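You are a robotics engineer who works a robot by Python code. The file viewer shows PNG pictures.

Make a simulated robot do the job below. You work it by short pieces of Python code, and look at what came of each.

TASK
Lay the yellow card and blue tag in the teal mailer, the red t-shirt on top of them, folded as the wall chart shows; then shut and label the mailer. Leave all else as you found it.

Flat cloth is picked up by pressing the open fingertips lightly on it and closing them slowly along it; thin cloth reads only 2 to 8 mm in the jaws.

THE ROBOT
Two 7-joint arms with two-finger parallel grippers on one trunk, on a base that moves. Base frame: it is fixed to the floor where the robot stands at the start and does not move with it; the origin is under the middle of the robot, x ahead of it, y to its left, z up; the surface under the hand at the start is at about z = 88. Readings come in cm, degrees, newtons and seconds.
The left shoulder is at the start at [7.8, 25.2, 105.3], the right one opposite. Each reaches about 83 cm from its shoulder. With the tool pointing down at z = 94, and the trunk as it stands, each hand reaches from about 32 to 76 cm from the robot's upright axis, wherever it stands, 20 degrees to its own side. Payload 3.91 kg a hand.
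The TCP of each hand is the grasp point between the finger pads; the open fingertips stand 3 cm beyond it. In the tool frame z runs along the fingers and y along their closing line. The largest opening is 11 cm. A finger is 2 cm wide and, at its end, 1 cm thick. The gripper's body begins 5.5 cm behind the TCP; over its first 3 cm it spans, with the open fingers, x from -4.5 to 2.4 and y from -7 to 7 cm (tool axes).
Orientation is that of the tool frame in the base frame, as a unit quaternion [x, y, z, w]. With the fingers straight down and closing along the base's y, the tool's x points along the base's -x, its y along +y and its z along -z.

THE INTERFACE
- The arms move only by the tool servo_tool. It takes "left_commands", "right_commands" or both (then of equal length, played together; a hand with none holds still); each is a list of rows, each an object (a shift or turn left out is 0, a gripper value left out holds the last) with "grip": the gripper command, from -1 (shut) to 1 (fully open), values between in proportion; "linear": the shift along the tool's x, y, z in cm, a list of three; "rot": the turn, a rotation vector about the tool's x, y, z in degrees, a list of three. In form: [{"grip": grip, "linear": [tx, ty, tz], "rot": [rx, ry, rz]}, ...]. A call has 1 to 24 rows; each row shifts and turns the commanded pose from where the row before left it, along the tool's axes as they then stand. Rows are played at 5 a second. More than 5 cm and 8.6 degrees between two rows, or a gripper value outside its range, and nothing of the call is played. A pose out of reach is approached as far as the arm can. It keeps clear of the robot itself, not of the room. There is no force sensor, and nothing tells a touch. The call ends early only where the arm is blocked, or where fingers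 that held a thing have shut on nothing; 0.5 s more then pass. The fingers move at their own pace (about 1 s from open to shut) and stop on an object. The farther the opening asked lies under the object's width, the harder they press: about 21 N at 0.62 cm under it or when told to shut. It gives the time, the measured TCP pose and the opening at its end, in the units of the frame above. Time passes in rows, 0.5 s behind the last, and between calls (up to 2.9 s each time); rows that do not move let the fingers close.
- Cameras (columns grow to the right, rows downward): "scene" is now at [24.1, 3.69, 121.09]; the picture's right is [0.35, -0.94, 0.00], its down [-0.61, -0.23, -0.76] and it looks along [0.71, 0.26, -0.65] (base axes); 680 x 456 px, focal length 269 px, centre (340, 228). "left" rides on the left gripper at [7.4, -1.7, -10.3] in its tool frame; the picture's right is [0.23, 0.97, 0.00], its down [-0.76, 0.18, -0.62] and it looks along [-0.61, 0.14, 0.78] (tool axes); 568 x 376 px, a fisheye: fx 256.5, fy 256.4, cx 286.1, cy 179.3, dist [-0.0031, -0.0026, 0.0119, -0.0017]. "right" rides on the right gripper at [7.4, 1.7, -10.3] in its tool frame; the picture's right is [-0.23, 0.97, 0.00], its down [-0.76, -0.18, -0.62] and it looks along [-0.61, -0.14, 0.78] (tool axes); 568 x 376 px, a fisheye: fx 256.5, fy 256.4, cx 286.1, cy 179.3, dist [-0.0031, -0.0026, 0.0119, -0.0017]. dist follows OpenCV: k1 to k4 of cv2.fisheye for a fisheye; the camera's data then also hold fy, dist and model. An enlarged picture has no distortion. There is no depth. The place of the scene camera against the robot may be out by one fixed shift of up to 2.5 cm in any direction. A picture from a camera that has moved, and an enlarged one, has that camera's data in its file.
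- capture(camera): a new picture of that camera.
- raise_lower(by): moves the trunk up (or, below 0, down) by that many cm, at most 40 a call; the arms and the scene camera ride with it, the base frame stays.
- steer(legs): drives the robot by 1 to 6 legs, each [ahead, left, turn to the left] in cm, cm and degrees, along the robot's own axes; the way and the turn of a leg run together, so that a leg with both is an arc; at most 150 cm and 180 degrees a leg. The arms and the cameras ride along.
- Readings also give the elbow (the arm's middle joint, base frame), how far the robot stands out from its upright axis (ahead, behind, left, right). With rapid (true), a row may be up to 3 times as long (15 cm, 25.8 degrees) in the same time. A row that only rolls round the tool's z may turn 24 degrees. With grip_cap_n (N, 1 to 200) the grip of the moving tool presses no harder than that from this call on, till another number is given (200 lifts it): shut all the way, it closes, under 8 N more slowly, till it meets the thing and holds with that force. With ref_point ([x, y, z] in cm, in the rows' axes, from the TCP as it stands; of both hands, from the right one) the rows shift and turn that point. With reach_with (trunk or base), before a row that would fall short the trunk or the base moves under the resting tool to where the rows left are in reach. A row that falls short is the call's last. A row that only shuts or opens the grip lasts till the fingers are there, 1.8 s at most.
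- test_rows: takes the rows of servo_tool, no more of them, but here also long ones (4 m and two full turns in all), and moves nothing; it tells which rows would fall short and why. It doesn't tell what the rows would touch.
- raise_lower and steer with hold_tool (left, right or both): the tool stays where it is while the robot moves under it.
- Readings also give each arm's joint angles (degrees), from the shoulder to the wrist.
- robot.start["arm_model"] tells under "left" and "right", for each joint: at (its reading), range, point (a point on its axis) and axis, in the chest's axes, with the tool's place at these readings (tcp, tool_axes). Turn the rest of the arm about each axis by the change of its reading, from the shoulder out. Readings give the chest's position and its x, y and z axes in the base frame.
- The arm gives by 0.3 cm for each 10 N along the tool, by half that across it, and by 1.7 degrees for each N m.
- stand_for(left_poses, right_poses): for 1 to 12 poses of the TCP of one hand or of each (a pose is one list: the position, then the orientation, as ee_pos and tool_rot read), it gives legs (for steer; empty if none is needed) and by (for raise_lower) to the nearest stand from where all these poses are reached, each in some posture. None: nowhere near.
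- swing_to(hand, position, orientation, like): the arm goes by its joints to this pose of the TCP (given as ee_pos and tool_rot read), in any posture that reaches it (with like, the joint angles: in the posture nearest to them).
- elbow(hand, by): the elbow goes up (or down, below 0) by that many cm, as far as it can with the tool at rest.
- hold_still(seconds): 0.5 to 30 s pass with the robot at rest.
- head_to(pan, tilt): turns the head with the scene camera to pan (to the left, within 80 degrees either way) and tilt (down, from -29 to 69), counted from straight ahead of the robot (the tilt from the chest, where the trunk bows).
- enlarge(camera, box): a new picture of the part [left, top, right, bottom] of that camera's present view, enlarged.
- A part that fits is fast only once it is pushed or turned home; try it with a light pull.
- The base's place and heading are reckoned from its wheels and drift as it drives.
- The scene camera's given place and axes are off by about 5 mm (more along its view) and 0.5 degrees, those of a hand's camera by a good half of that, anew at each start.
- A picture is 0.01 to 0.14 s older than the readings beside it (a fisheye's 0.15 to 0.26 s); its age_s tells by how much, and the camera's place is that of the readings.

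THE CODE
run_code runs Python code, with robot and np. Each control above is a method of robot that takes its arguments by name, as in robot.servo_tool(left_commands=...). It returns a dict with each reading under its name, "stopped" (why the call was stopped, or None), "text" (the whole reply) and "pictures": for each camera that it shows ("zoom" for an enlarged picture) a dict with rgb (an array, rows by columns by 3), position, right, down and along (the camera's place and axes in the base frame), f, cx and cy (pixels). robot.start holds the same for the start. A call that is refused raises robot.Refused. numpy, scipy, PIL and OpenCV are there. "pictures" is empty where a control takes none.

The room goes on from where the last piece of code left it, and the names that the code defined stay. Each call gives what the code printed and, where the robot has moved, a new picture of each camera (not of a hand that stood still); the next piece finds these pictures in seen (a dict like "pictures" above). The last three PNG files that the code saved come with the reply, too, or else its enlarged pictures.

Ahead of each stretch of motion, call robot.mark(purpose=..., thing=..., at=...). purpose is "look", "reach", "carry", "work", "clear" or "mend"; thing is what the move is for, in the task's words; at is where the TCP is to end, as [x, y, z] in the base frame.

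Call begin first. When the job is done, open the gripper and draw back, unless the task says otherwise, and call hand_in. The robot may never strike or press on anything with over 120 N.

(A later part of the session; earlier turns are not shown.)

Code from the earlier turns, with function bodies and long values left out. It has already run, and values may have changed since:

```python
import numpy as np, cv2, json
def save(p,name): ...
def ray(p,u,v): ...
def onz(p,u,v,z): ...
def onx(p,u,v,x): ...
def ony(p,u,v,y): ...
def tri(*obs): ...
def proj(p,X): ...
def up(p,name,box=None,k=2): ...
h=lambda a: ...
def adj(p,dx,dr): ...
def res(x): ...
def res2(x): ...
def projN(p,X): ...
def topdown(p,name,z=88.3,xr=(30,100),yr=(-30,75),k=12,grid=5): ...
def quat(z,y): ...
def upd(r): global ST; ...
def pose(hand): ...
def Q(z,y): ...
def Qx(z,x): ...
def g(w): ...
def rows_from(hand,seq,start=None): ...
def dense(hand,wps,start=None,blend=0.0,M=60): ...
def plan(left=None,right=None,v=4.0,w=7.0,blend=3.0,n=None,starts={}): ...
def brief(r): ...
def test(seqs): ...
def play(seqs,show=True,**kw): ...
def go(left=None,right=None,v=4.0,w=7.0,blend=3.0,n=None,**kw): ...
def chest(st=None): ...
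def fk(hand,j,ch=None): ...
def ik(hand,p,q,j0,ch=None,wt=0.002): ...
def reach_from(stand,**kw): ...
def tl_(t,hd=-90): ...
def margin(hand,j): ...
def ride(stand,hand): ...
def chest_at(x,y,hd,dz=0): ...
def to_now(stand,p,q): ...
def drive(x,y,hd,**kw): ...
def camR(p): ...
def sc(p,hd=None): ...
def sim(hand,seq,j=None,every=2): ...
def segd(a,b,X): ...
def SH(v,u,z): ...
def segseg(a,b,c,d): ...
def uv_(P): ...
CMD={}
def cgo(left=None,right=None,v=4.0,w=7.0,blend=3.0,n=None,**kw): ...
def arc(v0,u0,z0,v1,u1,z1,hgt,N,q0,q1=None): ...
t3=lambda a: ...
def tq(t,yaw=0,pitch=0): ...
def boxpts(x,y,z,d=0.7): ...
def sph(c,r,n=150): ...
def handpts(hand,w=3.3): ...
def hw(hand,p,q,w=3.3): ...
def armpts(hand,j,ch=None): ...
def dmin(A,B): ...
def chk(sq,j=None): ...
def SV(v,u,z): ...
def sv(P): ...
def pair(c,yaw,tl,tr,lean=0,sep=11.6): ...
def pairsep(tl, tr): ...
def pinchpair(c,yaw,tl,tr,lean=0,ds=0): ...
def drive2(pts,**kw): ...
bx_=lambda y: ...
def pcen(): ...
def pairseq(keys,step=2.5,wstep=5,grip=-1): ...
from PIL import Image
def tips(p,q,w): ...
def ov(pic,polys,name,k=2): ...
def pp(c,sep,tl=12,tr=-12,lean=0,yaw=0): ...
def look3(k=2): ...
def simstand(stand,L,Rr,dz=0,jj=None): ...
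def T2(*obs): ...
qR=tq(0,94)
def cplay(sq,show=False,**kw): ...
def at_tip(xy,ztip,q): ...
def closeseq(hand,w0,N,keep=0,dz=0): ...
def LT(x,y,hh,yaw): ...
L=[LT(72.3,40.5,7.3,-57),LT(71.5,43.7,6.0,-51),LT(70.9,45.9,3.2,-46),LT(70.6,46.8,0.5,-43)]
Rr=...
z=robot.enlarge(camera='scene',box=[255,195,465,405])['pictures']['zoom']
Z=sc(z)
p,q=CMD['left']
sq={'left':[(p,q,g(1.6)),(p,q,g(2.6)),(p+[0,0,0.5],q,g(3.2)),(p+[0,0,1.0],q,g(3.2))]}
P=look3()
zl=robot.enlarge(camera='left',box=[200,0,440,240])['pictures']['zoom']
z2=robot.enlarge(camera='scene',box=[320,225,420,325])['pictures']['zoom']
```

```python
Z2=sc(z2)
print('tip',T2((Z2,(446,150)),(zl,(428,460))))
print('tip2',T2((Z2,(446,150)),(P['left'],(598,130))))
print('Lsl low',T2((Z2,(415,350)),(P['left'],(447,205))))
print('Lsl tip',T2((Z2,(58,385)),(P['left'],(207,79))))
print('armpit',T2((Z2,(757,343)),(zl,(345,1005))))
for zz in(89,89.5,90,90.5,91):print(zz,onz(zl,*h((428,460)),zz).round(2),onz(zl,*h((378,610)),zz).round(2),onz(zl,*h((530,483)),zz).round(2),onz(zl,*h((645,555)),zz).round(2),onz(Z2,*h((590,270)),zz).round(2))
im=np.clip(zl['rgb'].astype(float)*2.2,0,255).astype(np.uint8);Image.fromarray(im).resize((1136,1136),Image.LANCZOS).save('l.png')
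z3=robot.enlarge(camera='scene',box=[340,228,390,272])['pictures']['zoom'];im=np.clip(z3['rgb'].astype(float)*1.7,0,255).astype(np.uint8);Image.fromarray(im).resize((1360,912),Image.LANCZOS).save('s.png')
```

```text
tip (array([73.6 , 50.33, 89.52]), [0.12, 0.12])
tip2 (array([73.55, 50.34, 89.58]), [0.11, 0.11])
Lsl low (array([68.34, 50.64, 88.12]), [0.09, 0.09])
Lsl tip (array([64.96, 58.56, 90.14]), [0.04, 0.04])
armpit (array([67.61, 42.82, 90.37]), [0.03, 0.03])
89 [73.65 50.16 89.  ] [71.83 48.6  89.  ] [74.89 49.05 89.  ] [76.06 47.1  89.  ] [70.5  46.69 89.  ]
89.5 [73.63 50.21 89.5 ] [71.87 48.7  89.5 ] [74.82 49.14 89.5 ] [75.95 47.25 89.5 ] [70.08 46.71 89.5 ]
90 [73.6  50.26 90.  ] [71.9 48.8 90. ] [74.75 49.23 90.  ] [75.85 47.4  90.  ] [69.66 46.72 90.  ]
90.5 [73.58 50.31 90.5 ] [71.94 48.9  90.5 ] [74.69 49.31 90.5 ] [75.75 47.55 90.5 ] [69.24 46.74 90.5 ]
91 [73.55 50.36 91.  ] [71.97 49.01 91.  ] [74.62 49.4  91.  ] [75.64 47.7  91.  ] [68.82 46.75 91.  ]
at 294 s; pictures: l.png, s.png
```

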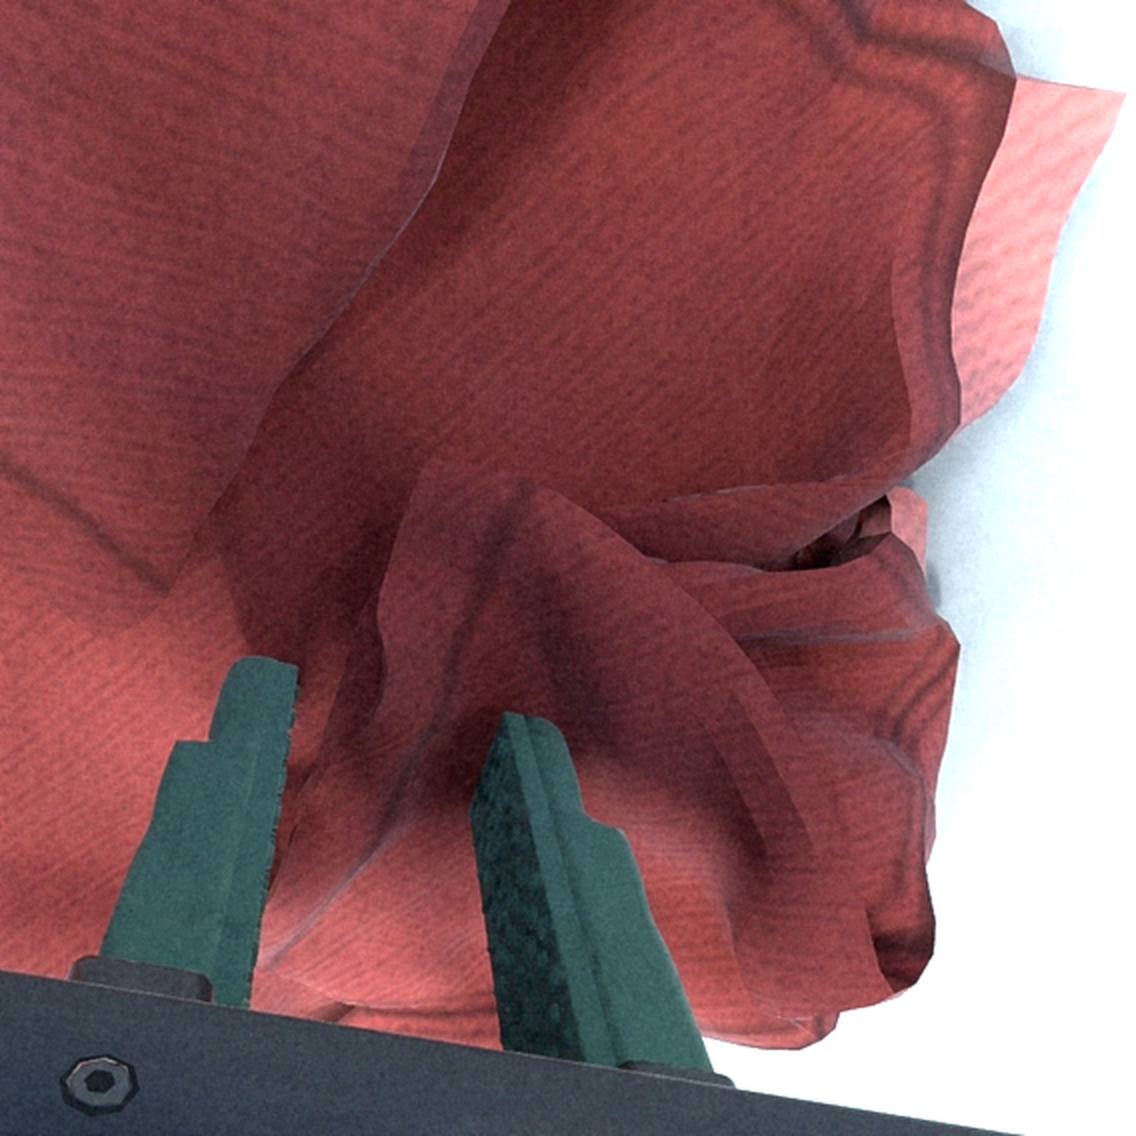

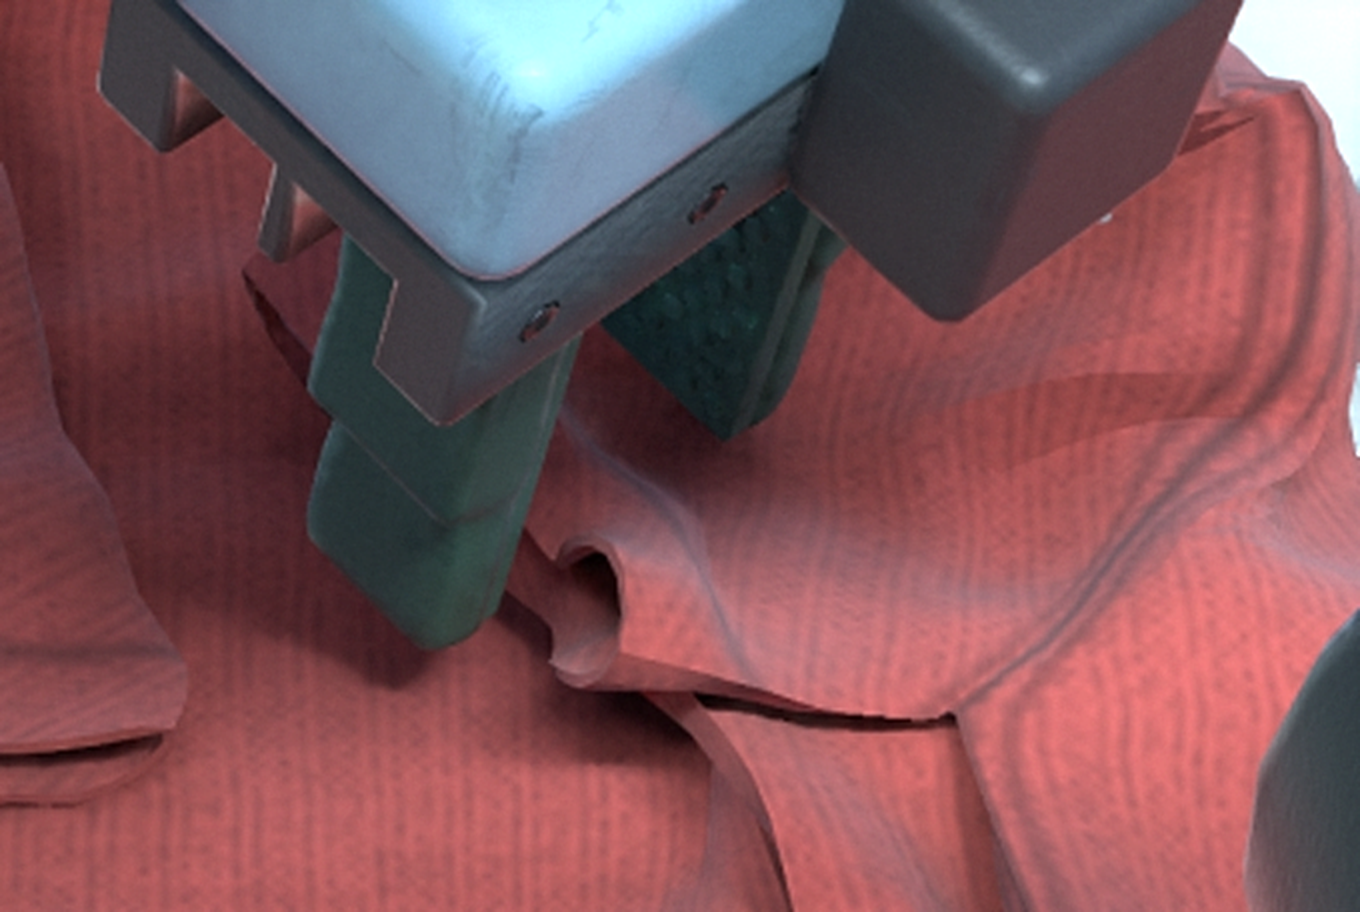

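```python
def LP(x,y,zt,t,yaw,pitch=0,gr=-1): q=tq(t,yaw,pitch);return (at_tip((x,y),zt,q),q,gr)
base_=[LP(72.9,46.1,91.2,0,15,0,g(3.2)),LP(72.9,46.1,89.1,0,15,0,g(3.2))]
for t,pi in((20,10),(30,15),(30,25)):
    L=base_+[LP(73.5,42,96,t*0.5,15,pi*0.6),LP(76,30.5,99.5,t,15,pi)]
    test(plan(L,v=3,w=7,starts=dict(CMD)))
```

```text
TEST 17 rows: left hand would fall short: row 17 (row 17: the arm would meet the robot's body; short by 1.5 cm and 1.0 degrees; no clear posture reaches the last pose from here; it does with the base 10.0 cm ahead and 0.0 to the left; it does with the tool turned by [-8.0, -12.0, 2.0] degrees about the base axes; with reach_with the robot looks for a place from which the rows are in reach)
TEST 17 rows: every row is in reach
TEST 17 rows: every row is in reach
at 294 s; pictures: scene
```

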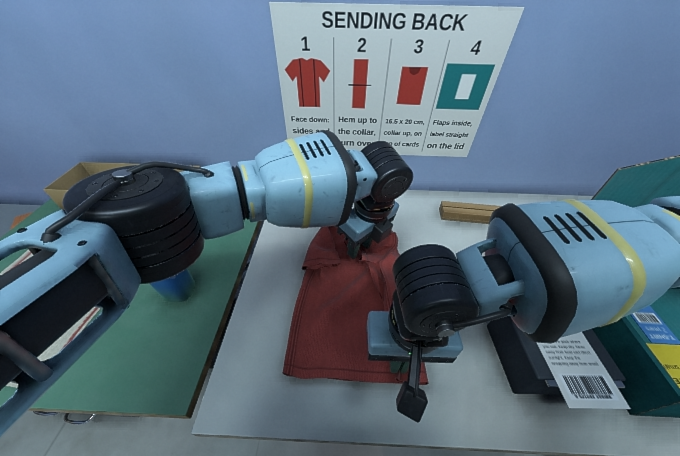

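```python
L=[LP(71.3,46.5,91.6,-7,-30,0,g(3.2)),LP(72.8,46.2,91.6,0,15,0,g(3.2)),LP(72.8,46.2,89.2,0,15,0,g(3.2))]
sq=plan(L,v=1.5,w=8,blend=0.7,starts=dict(CMD));test(sq);chk(sq)
r=cplay(sq)
P=look3()
zl=robot.enlarge(camera='left',box=[170,0,410,240])['pictures']['zoom']
def bright(p,name,f=1.8,k=2):
    im=Image.fromarray(np.clip(p['rgb'].astype(float)*f,0,255).astype(np.uint8));im.resize((im.width*k,im.height*k),Image.LANCZOS).save(name)
bright(zl,'l.png')
z2=robot.enlarge(camera='scene',box=[320,225,420,300])['pictures']['zoom'];bright(z2,'s.png',1.5)
```

```text
TEST 10 rows: every row is in reach
clear [6.1, 6.8, 7.2, 7.6, 8.0, 8.3, 8.7, 8.9, 8.8, 8.7]
{'left': array([100.,  -4., -86.,  45.,  80., -86., -27.]), 'right': array([ 113.,   26., -109.,  122.,  -97.,   74.,  -86.])}
 left at [72.82 46.21 92.19] err [ 0.02  0.01 -0.01] 0.3 w 3.21 |
at 297 s; pictures: scene, left, r.png, l.png, s.png
```

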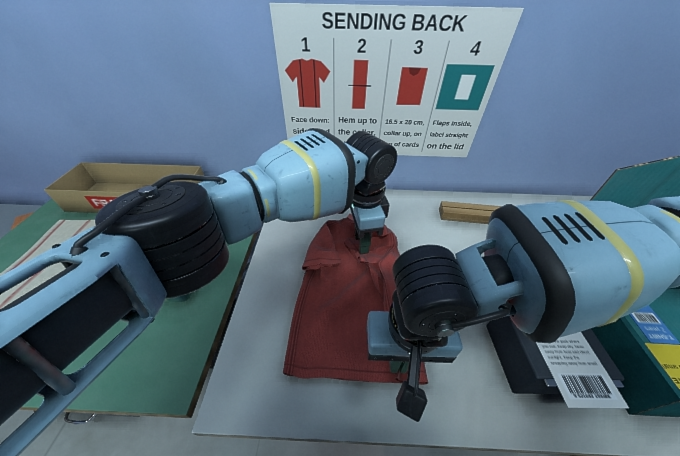

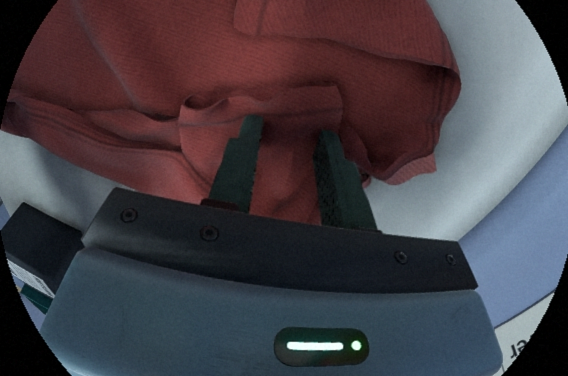

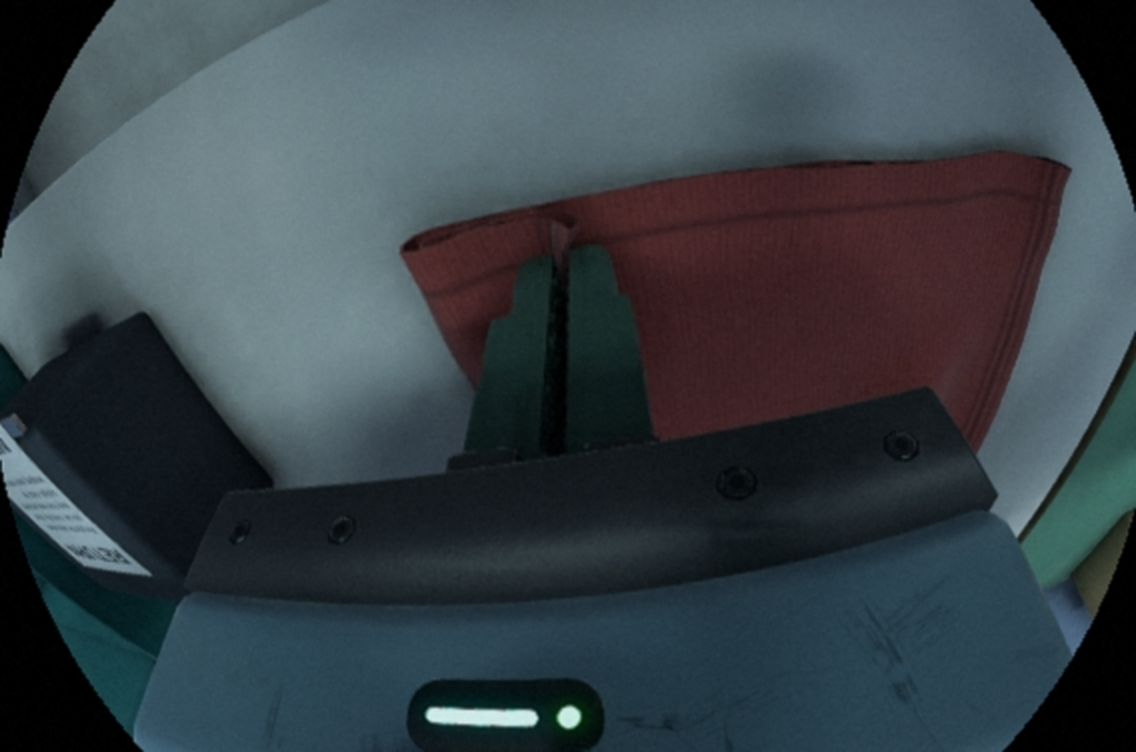

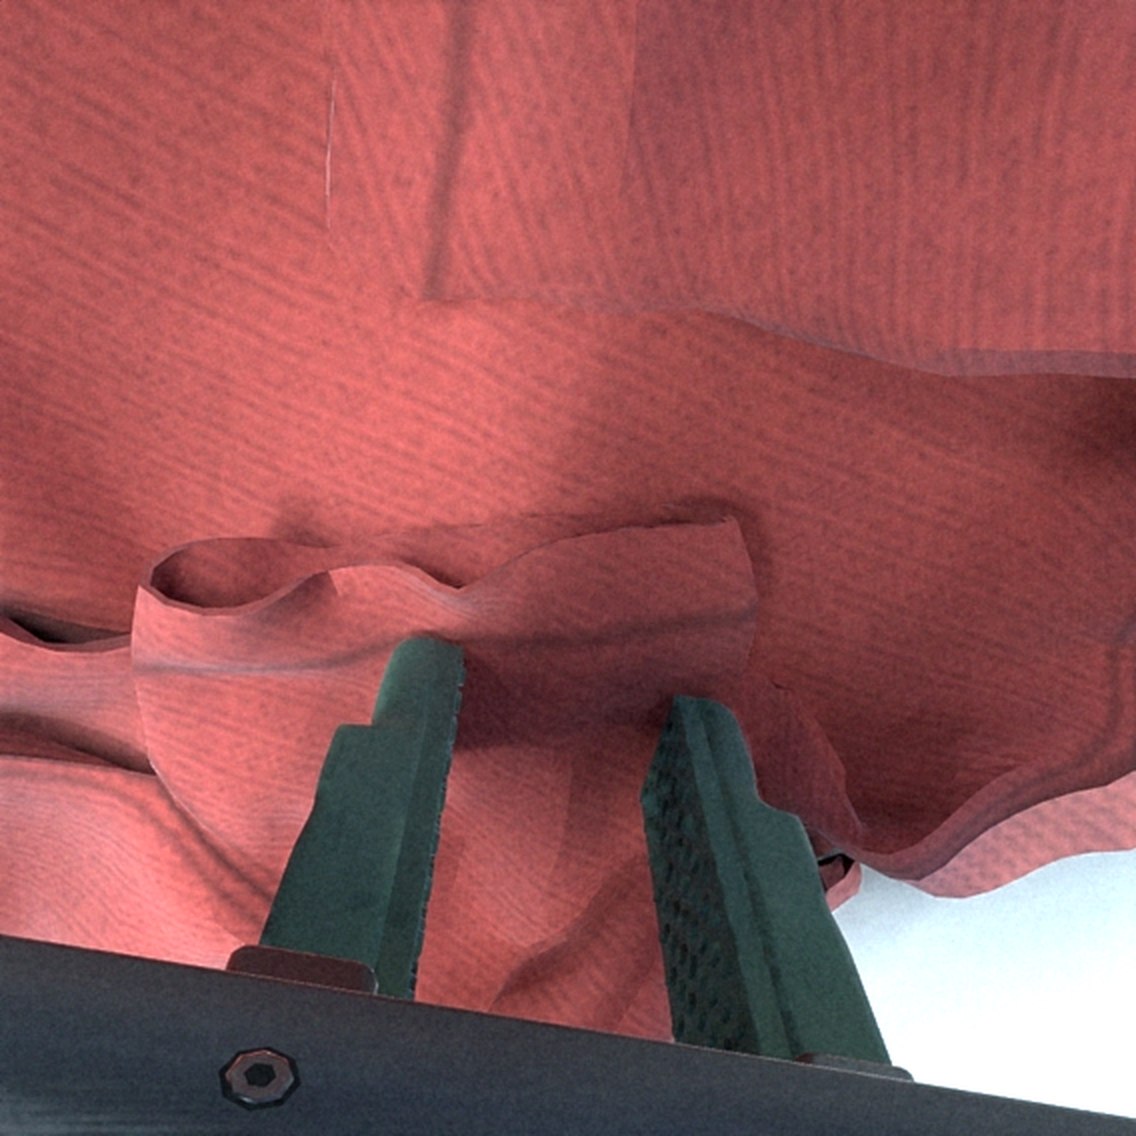

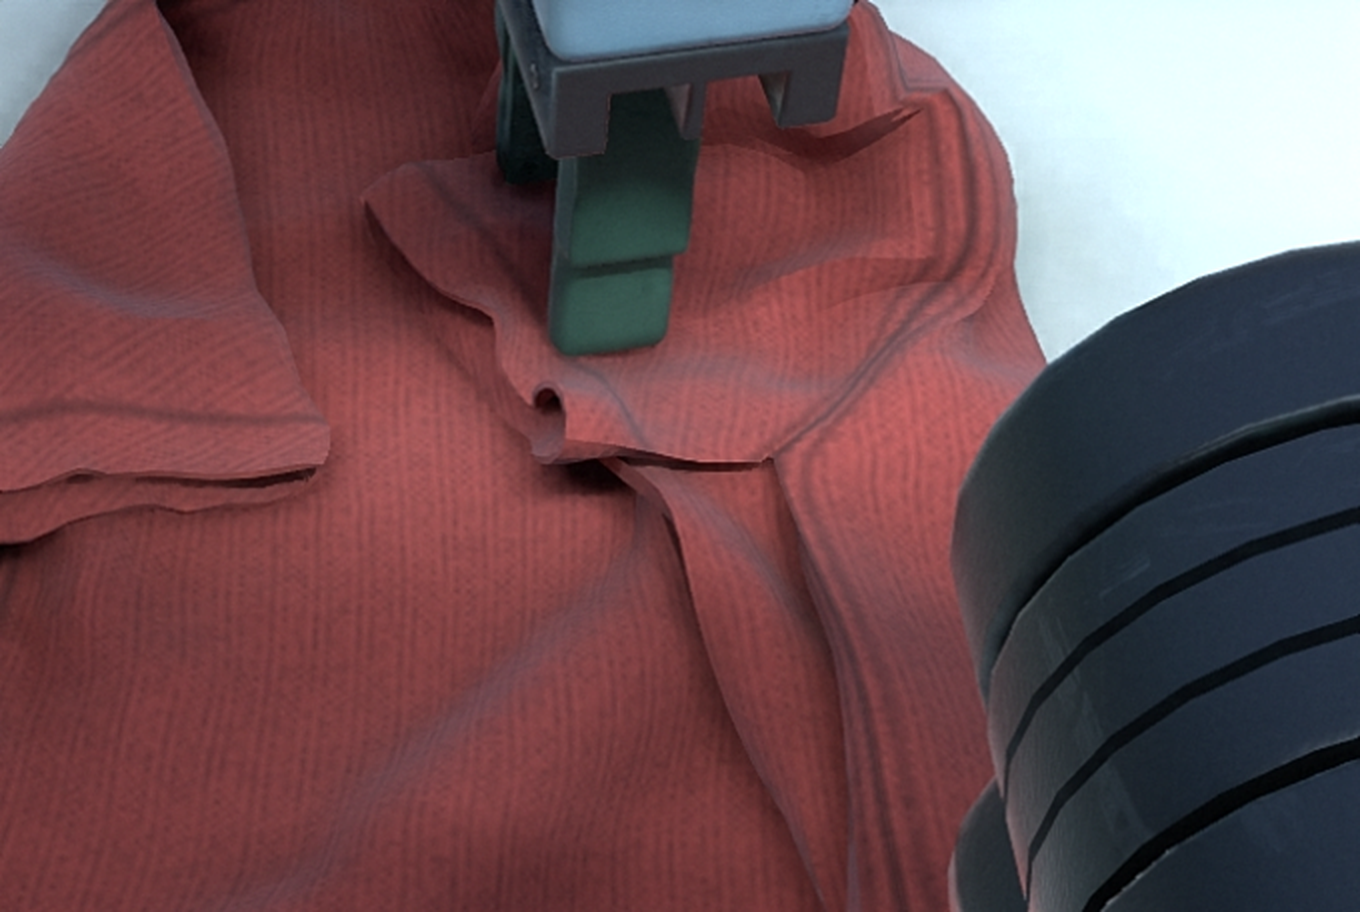

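```python
sq={'left':closeseq('left',3.2,5,0,-0.35)}
r=cplay(sq)
p,q=CMD['left']
r=cgo(left=[(p+[0.3,-1.2,4],q,-1)],v=1.5)
P=look3()
zl=robot.enlarge(camera='left',box=[170,0,410,240])['pictures']['zoom'];bright(zl,'l.png')
z2=robot.enlarge(camera='scene',box=[320,215,420,290])['pictures']['zoom'];bright(z2,'s.png',1.5)
```

```text
left at [72.78 46.18 91.76] err [-0.02 -0.02 -0.09] 0.4 w 0.41 |
 left at [73.06 44.99 95.8 ] err [-0.04 -0.01 -0.05] 0.4 w 0.41 |
at 305 s; pictures: scene, left, r.png, l.png, s.png
```

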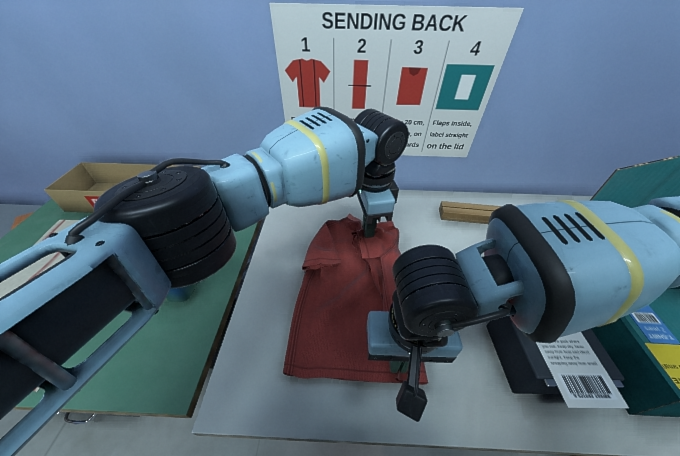

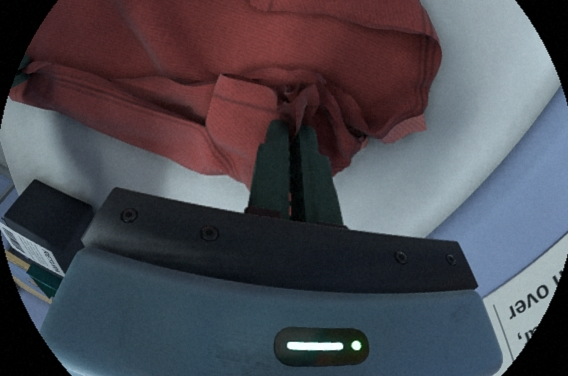

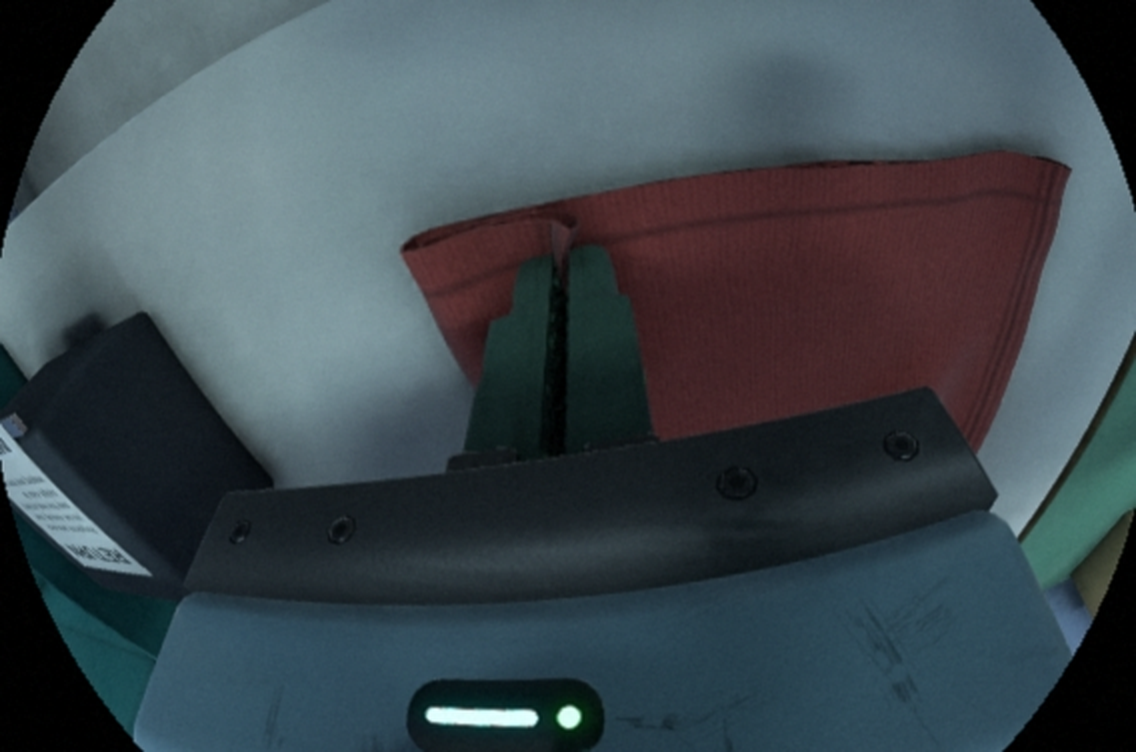

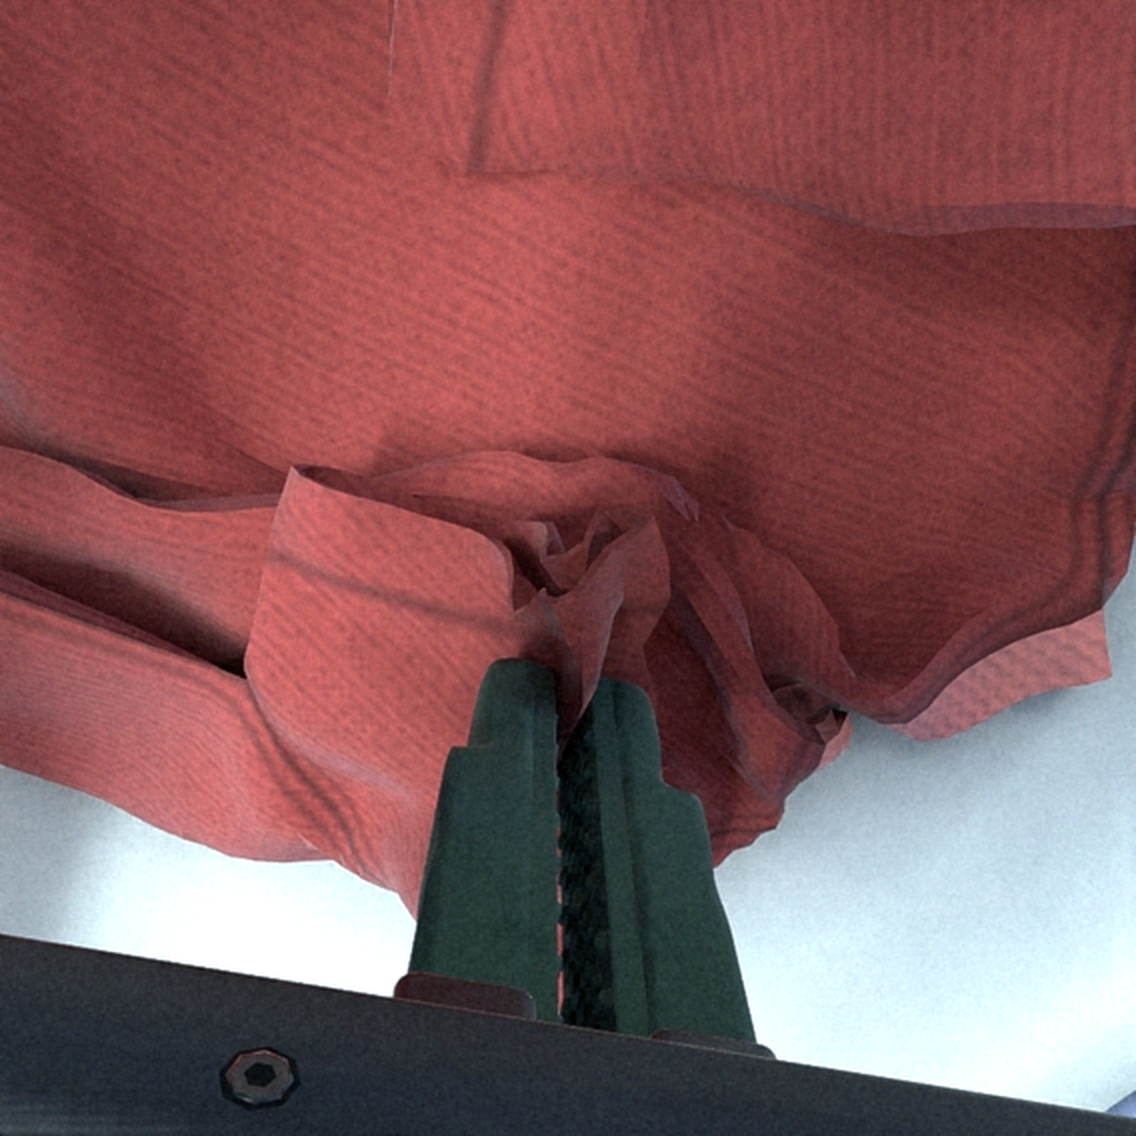

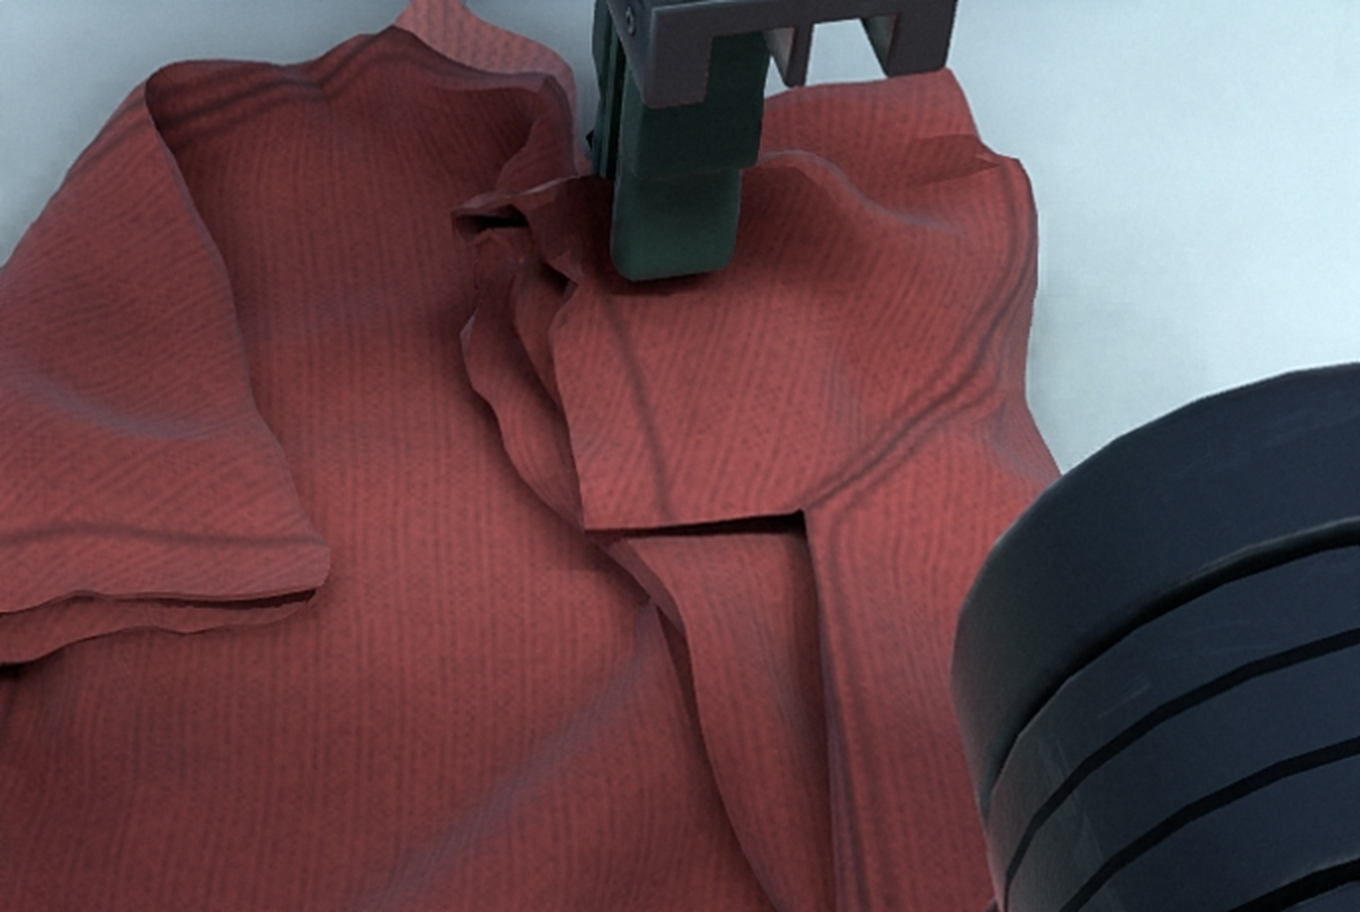

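```python
Z2=sc(z2)
for a,b in(((463,338),(600,458)),((463,338),(510,452)),((500,440),(400,470)),((585,527),(296,466))):print(T2((Z2,a),(zl,b)))
L=[LP(74,40,98,15,12,10),LP(76,30.8,99.5,30,8,20)]
Rr=[([48.6,37.5,94.6],qR,-1),([49.0,34.3,95.0],qR,-1)]
sq=plan(L,Rr,v=2,w=6,starts=dict(CMD));test(sq);chk(sq)
```

```text
(array([72.18, 48.64, 90.82]), [0.02, 0.02])
(array([70.72, 48.54, 92.46]), [0.07, 0.07])
(array([69.37, 47.55, 91.55]), [0.31, 0.31])
(array([67.99, 46.29, 90.84]), [0.03, 0.03])
TEST 9 rows: every row is in reach
clear [8.5, 8.6, 8.6, 8.5, 8.2, 7.8, 7.4, 7.0, 6.8]
{'left': array([101.,  -6., -78.,  56.,  70., -60., -27.]), 'right': array([ 117.,   36., -109.,  127.,  -94.,   75.,  -92.])}
at 305 s; pictures: scene
```

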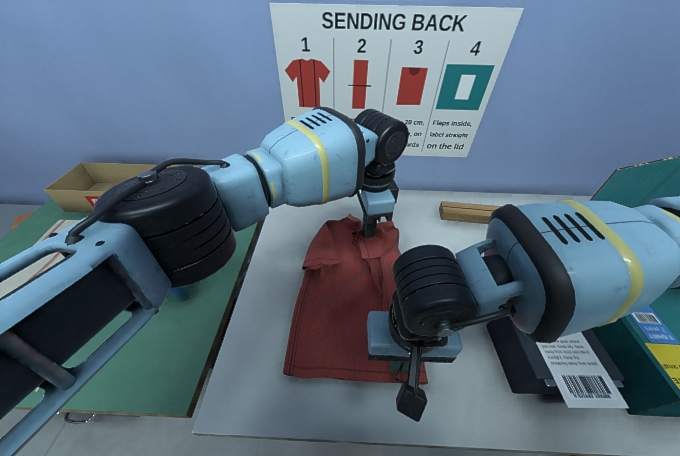

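```python
robot.mark(purpose='mend',thing='red t-shirt, draw the pleat out of the right shoulder',at=list(L[-1][0].round(1)))
L1=[LP(74.3,38.5,98.3,18,11,12)];R1=[([48.6,37.3,94.6],qR,-1)]
sq=plan(L1,R1,v=2,w=6,starts=dict(CMD));r=cplay(sq)
P=look3()
zl=robot.enlarge(camera='left',box=[130,0,430,260])['pictures']['zoom'];bright(zl,'l.png',1.5)
z2=robot.enlarge(camera='scene',box=[290,190,440,320])['pictures']['zoom'];bright(z2,'s.png',1.5)
```

```text
left at [ 73.57  39.37 101.09] err [ 0.03  0.07 -0.  ] 0.2 w 0.39 | right at [48.52 37.24 94.57] err [-0.08 -0.06 -0.03] 0.1 w 0.31 |
at 306 s; pictures: scene, right, left, r.png, l.png, s.png
```

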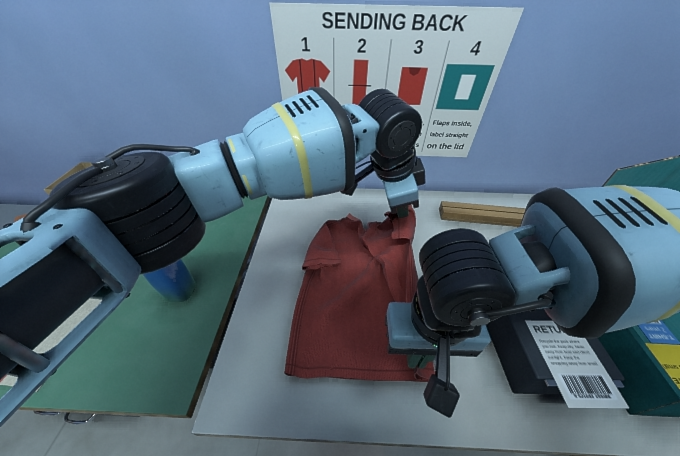

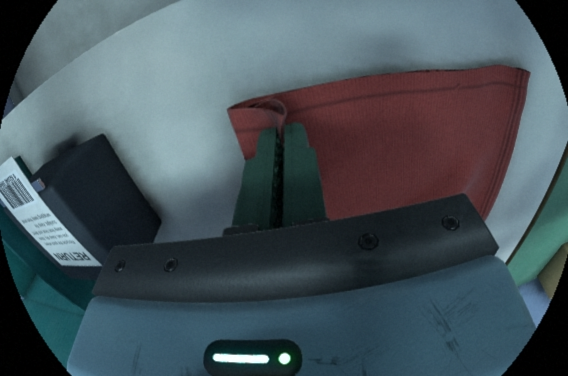

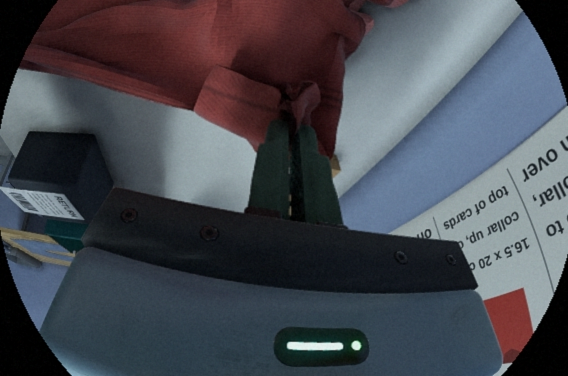

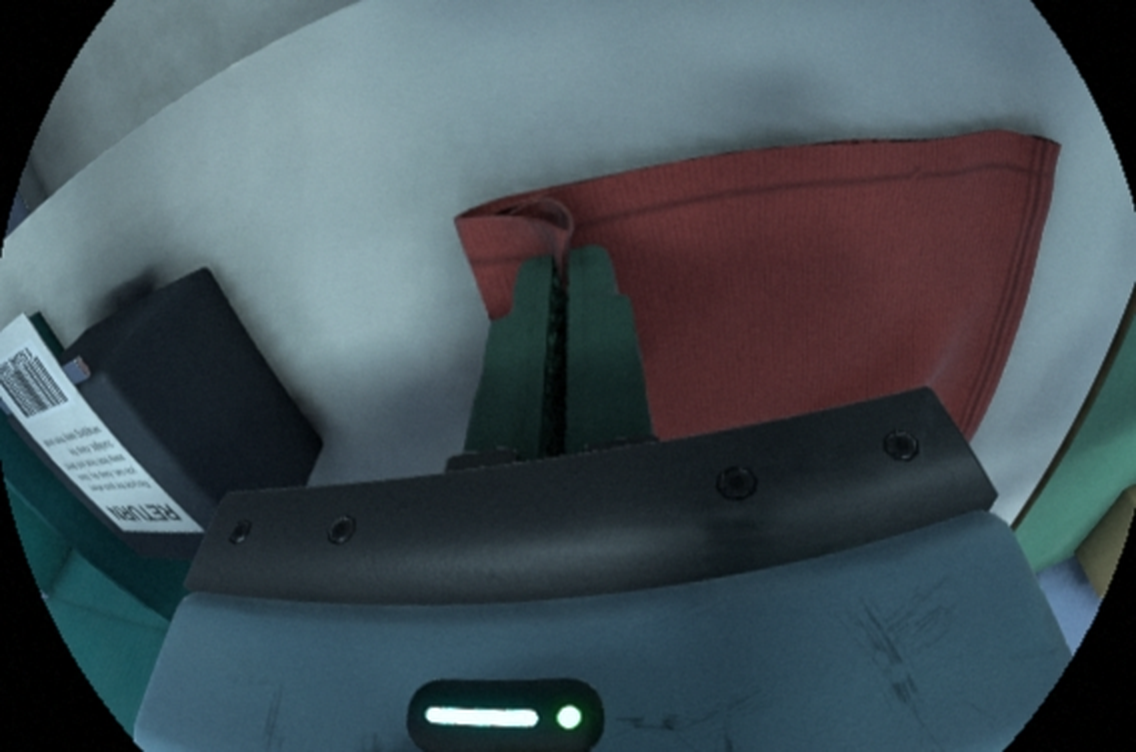

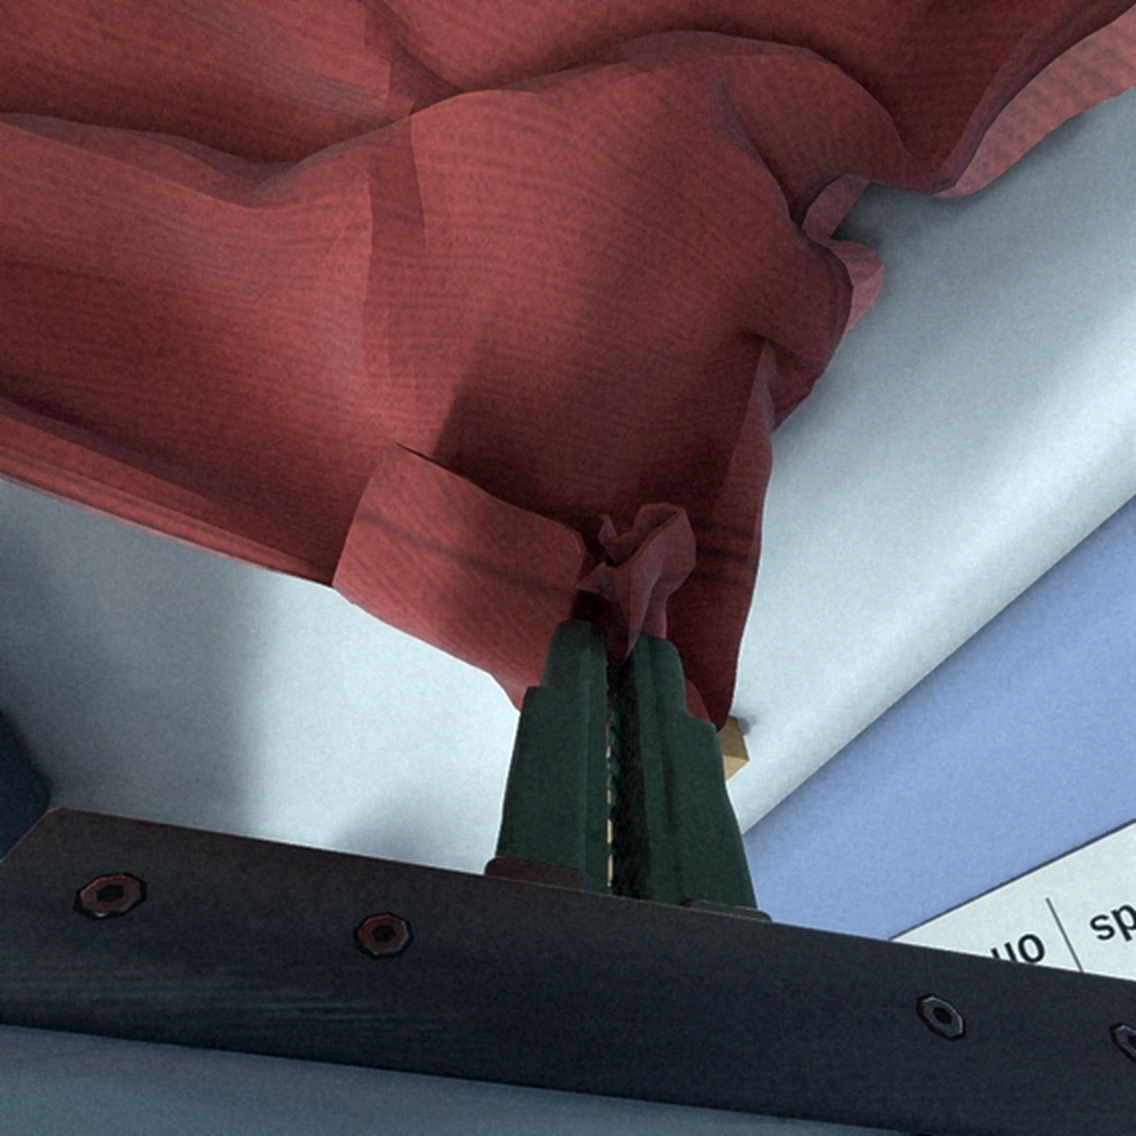

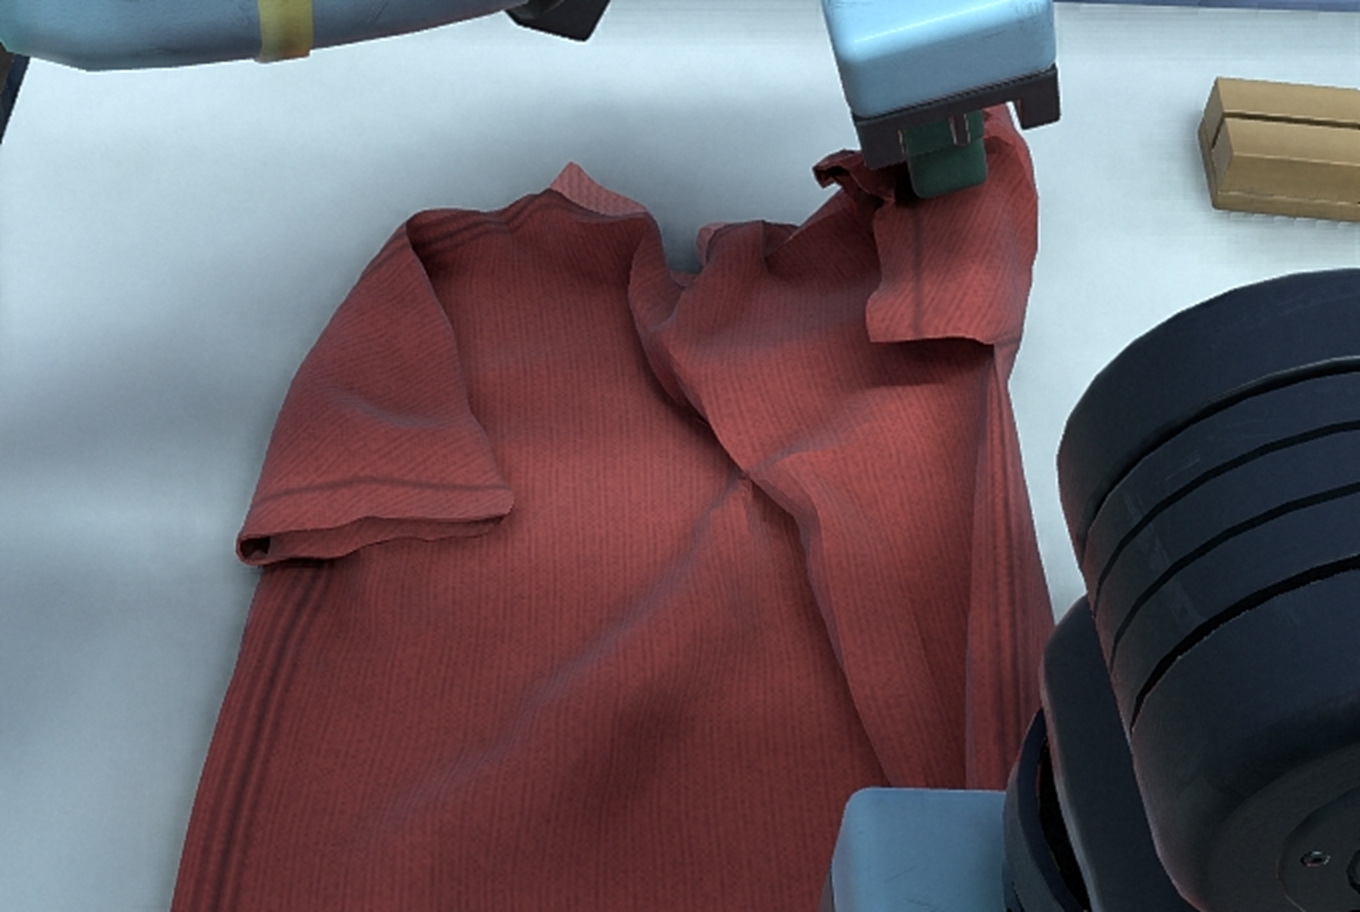

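```python
L1=[LP(77,29.5,98.5,32,8,22)];R1=[([49.2,34.3,95.0],qR,-1)]
sq=plan(L1,R1,v=2,w=6,starts=dict(CMD));test(sq);r=cplay(sq)
P=look3()
z2=robot.enlarge(camera='scene',box=[280,190,460,390])['pictures']['zoom'];bright(z2,'s.png',1.5)
topdown(sc(z2),'l.png',z=88.6,xr=(40,86),yr=(24,64),k=20)
```

```text
TEST 6 rows: every row is in reach
 left at [ 75.74  30.92 100.82] err [-0.09 -0.02 -0.04] 0.4 w 0.41 | right at [49.18 34.2  94.99] err [-0.02 -0.1  -0.01] 0.2 w 0.31 |
at 308 s; pictures: scene, right, left, r.png, s.png, l.png
```

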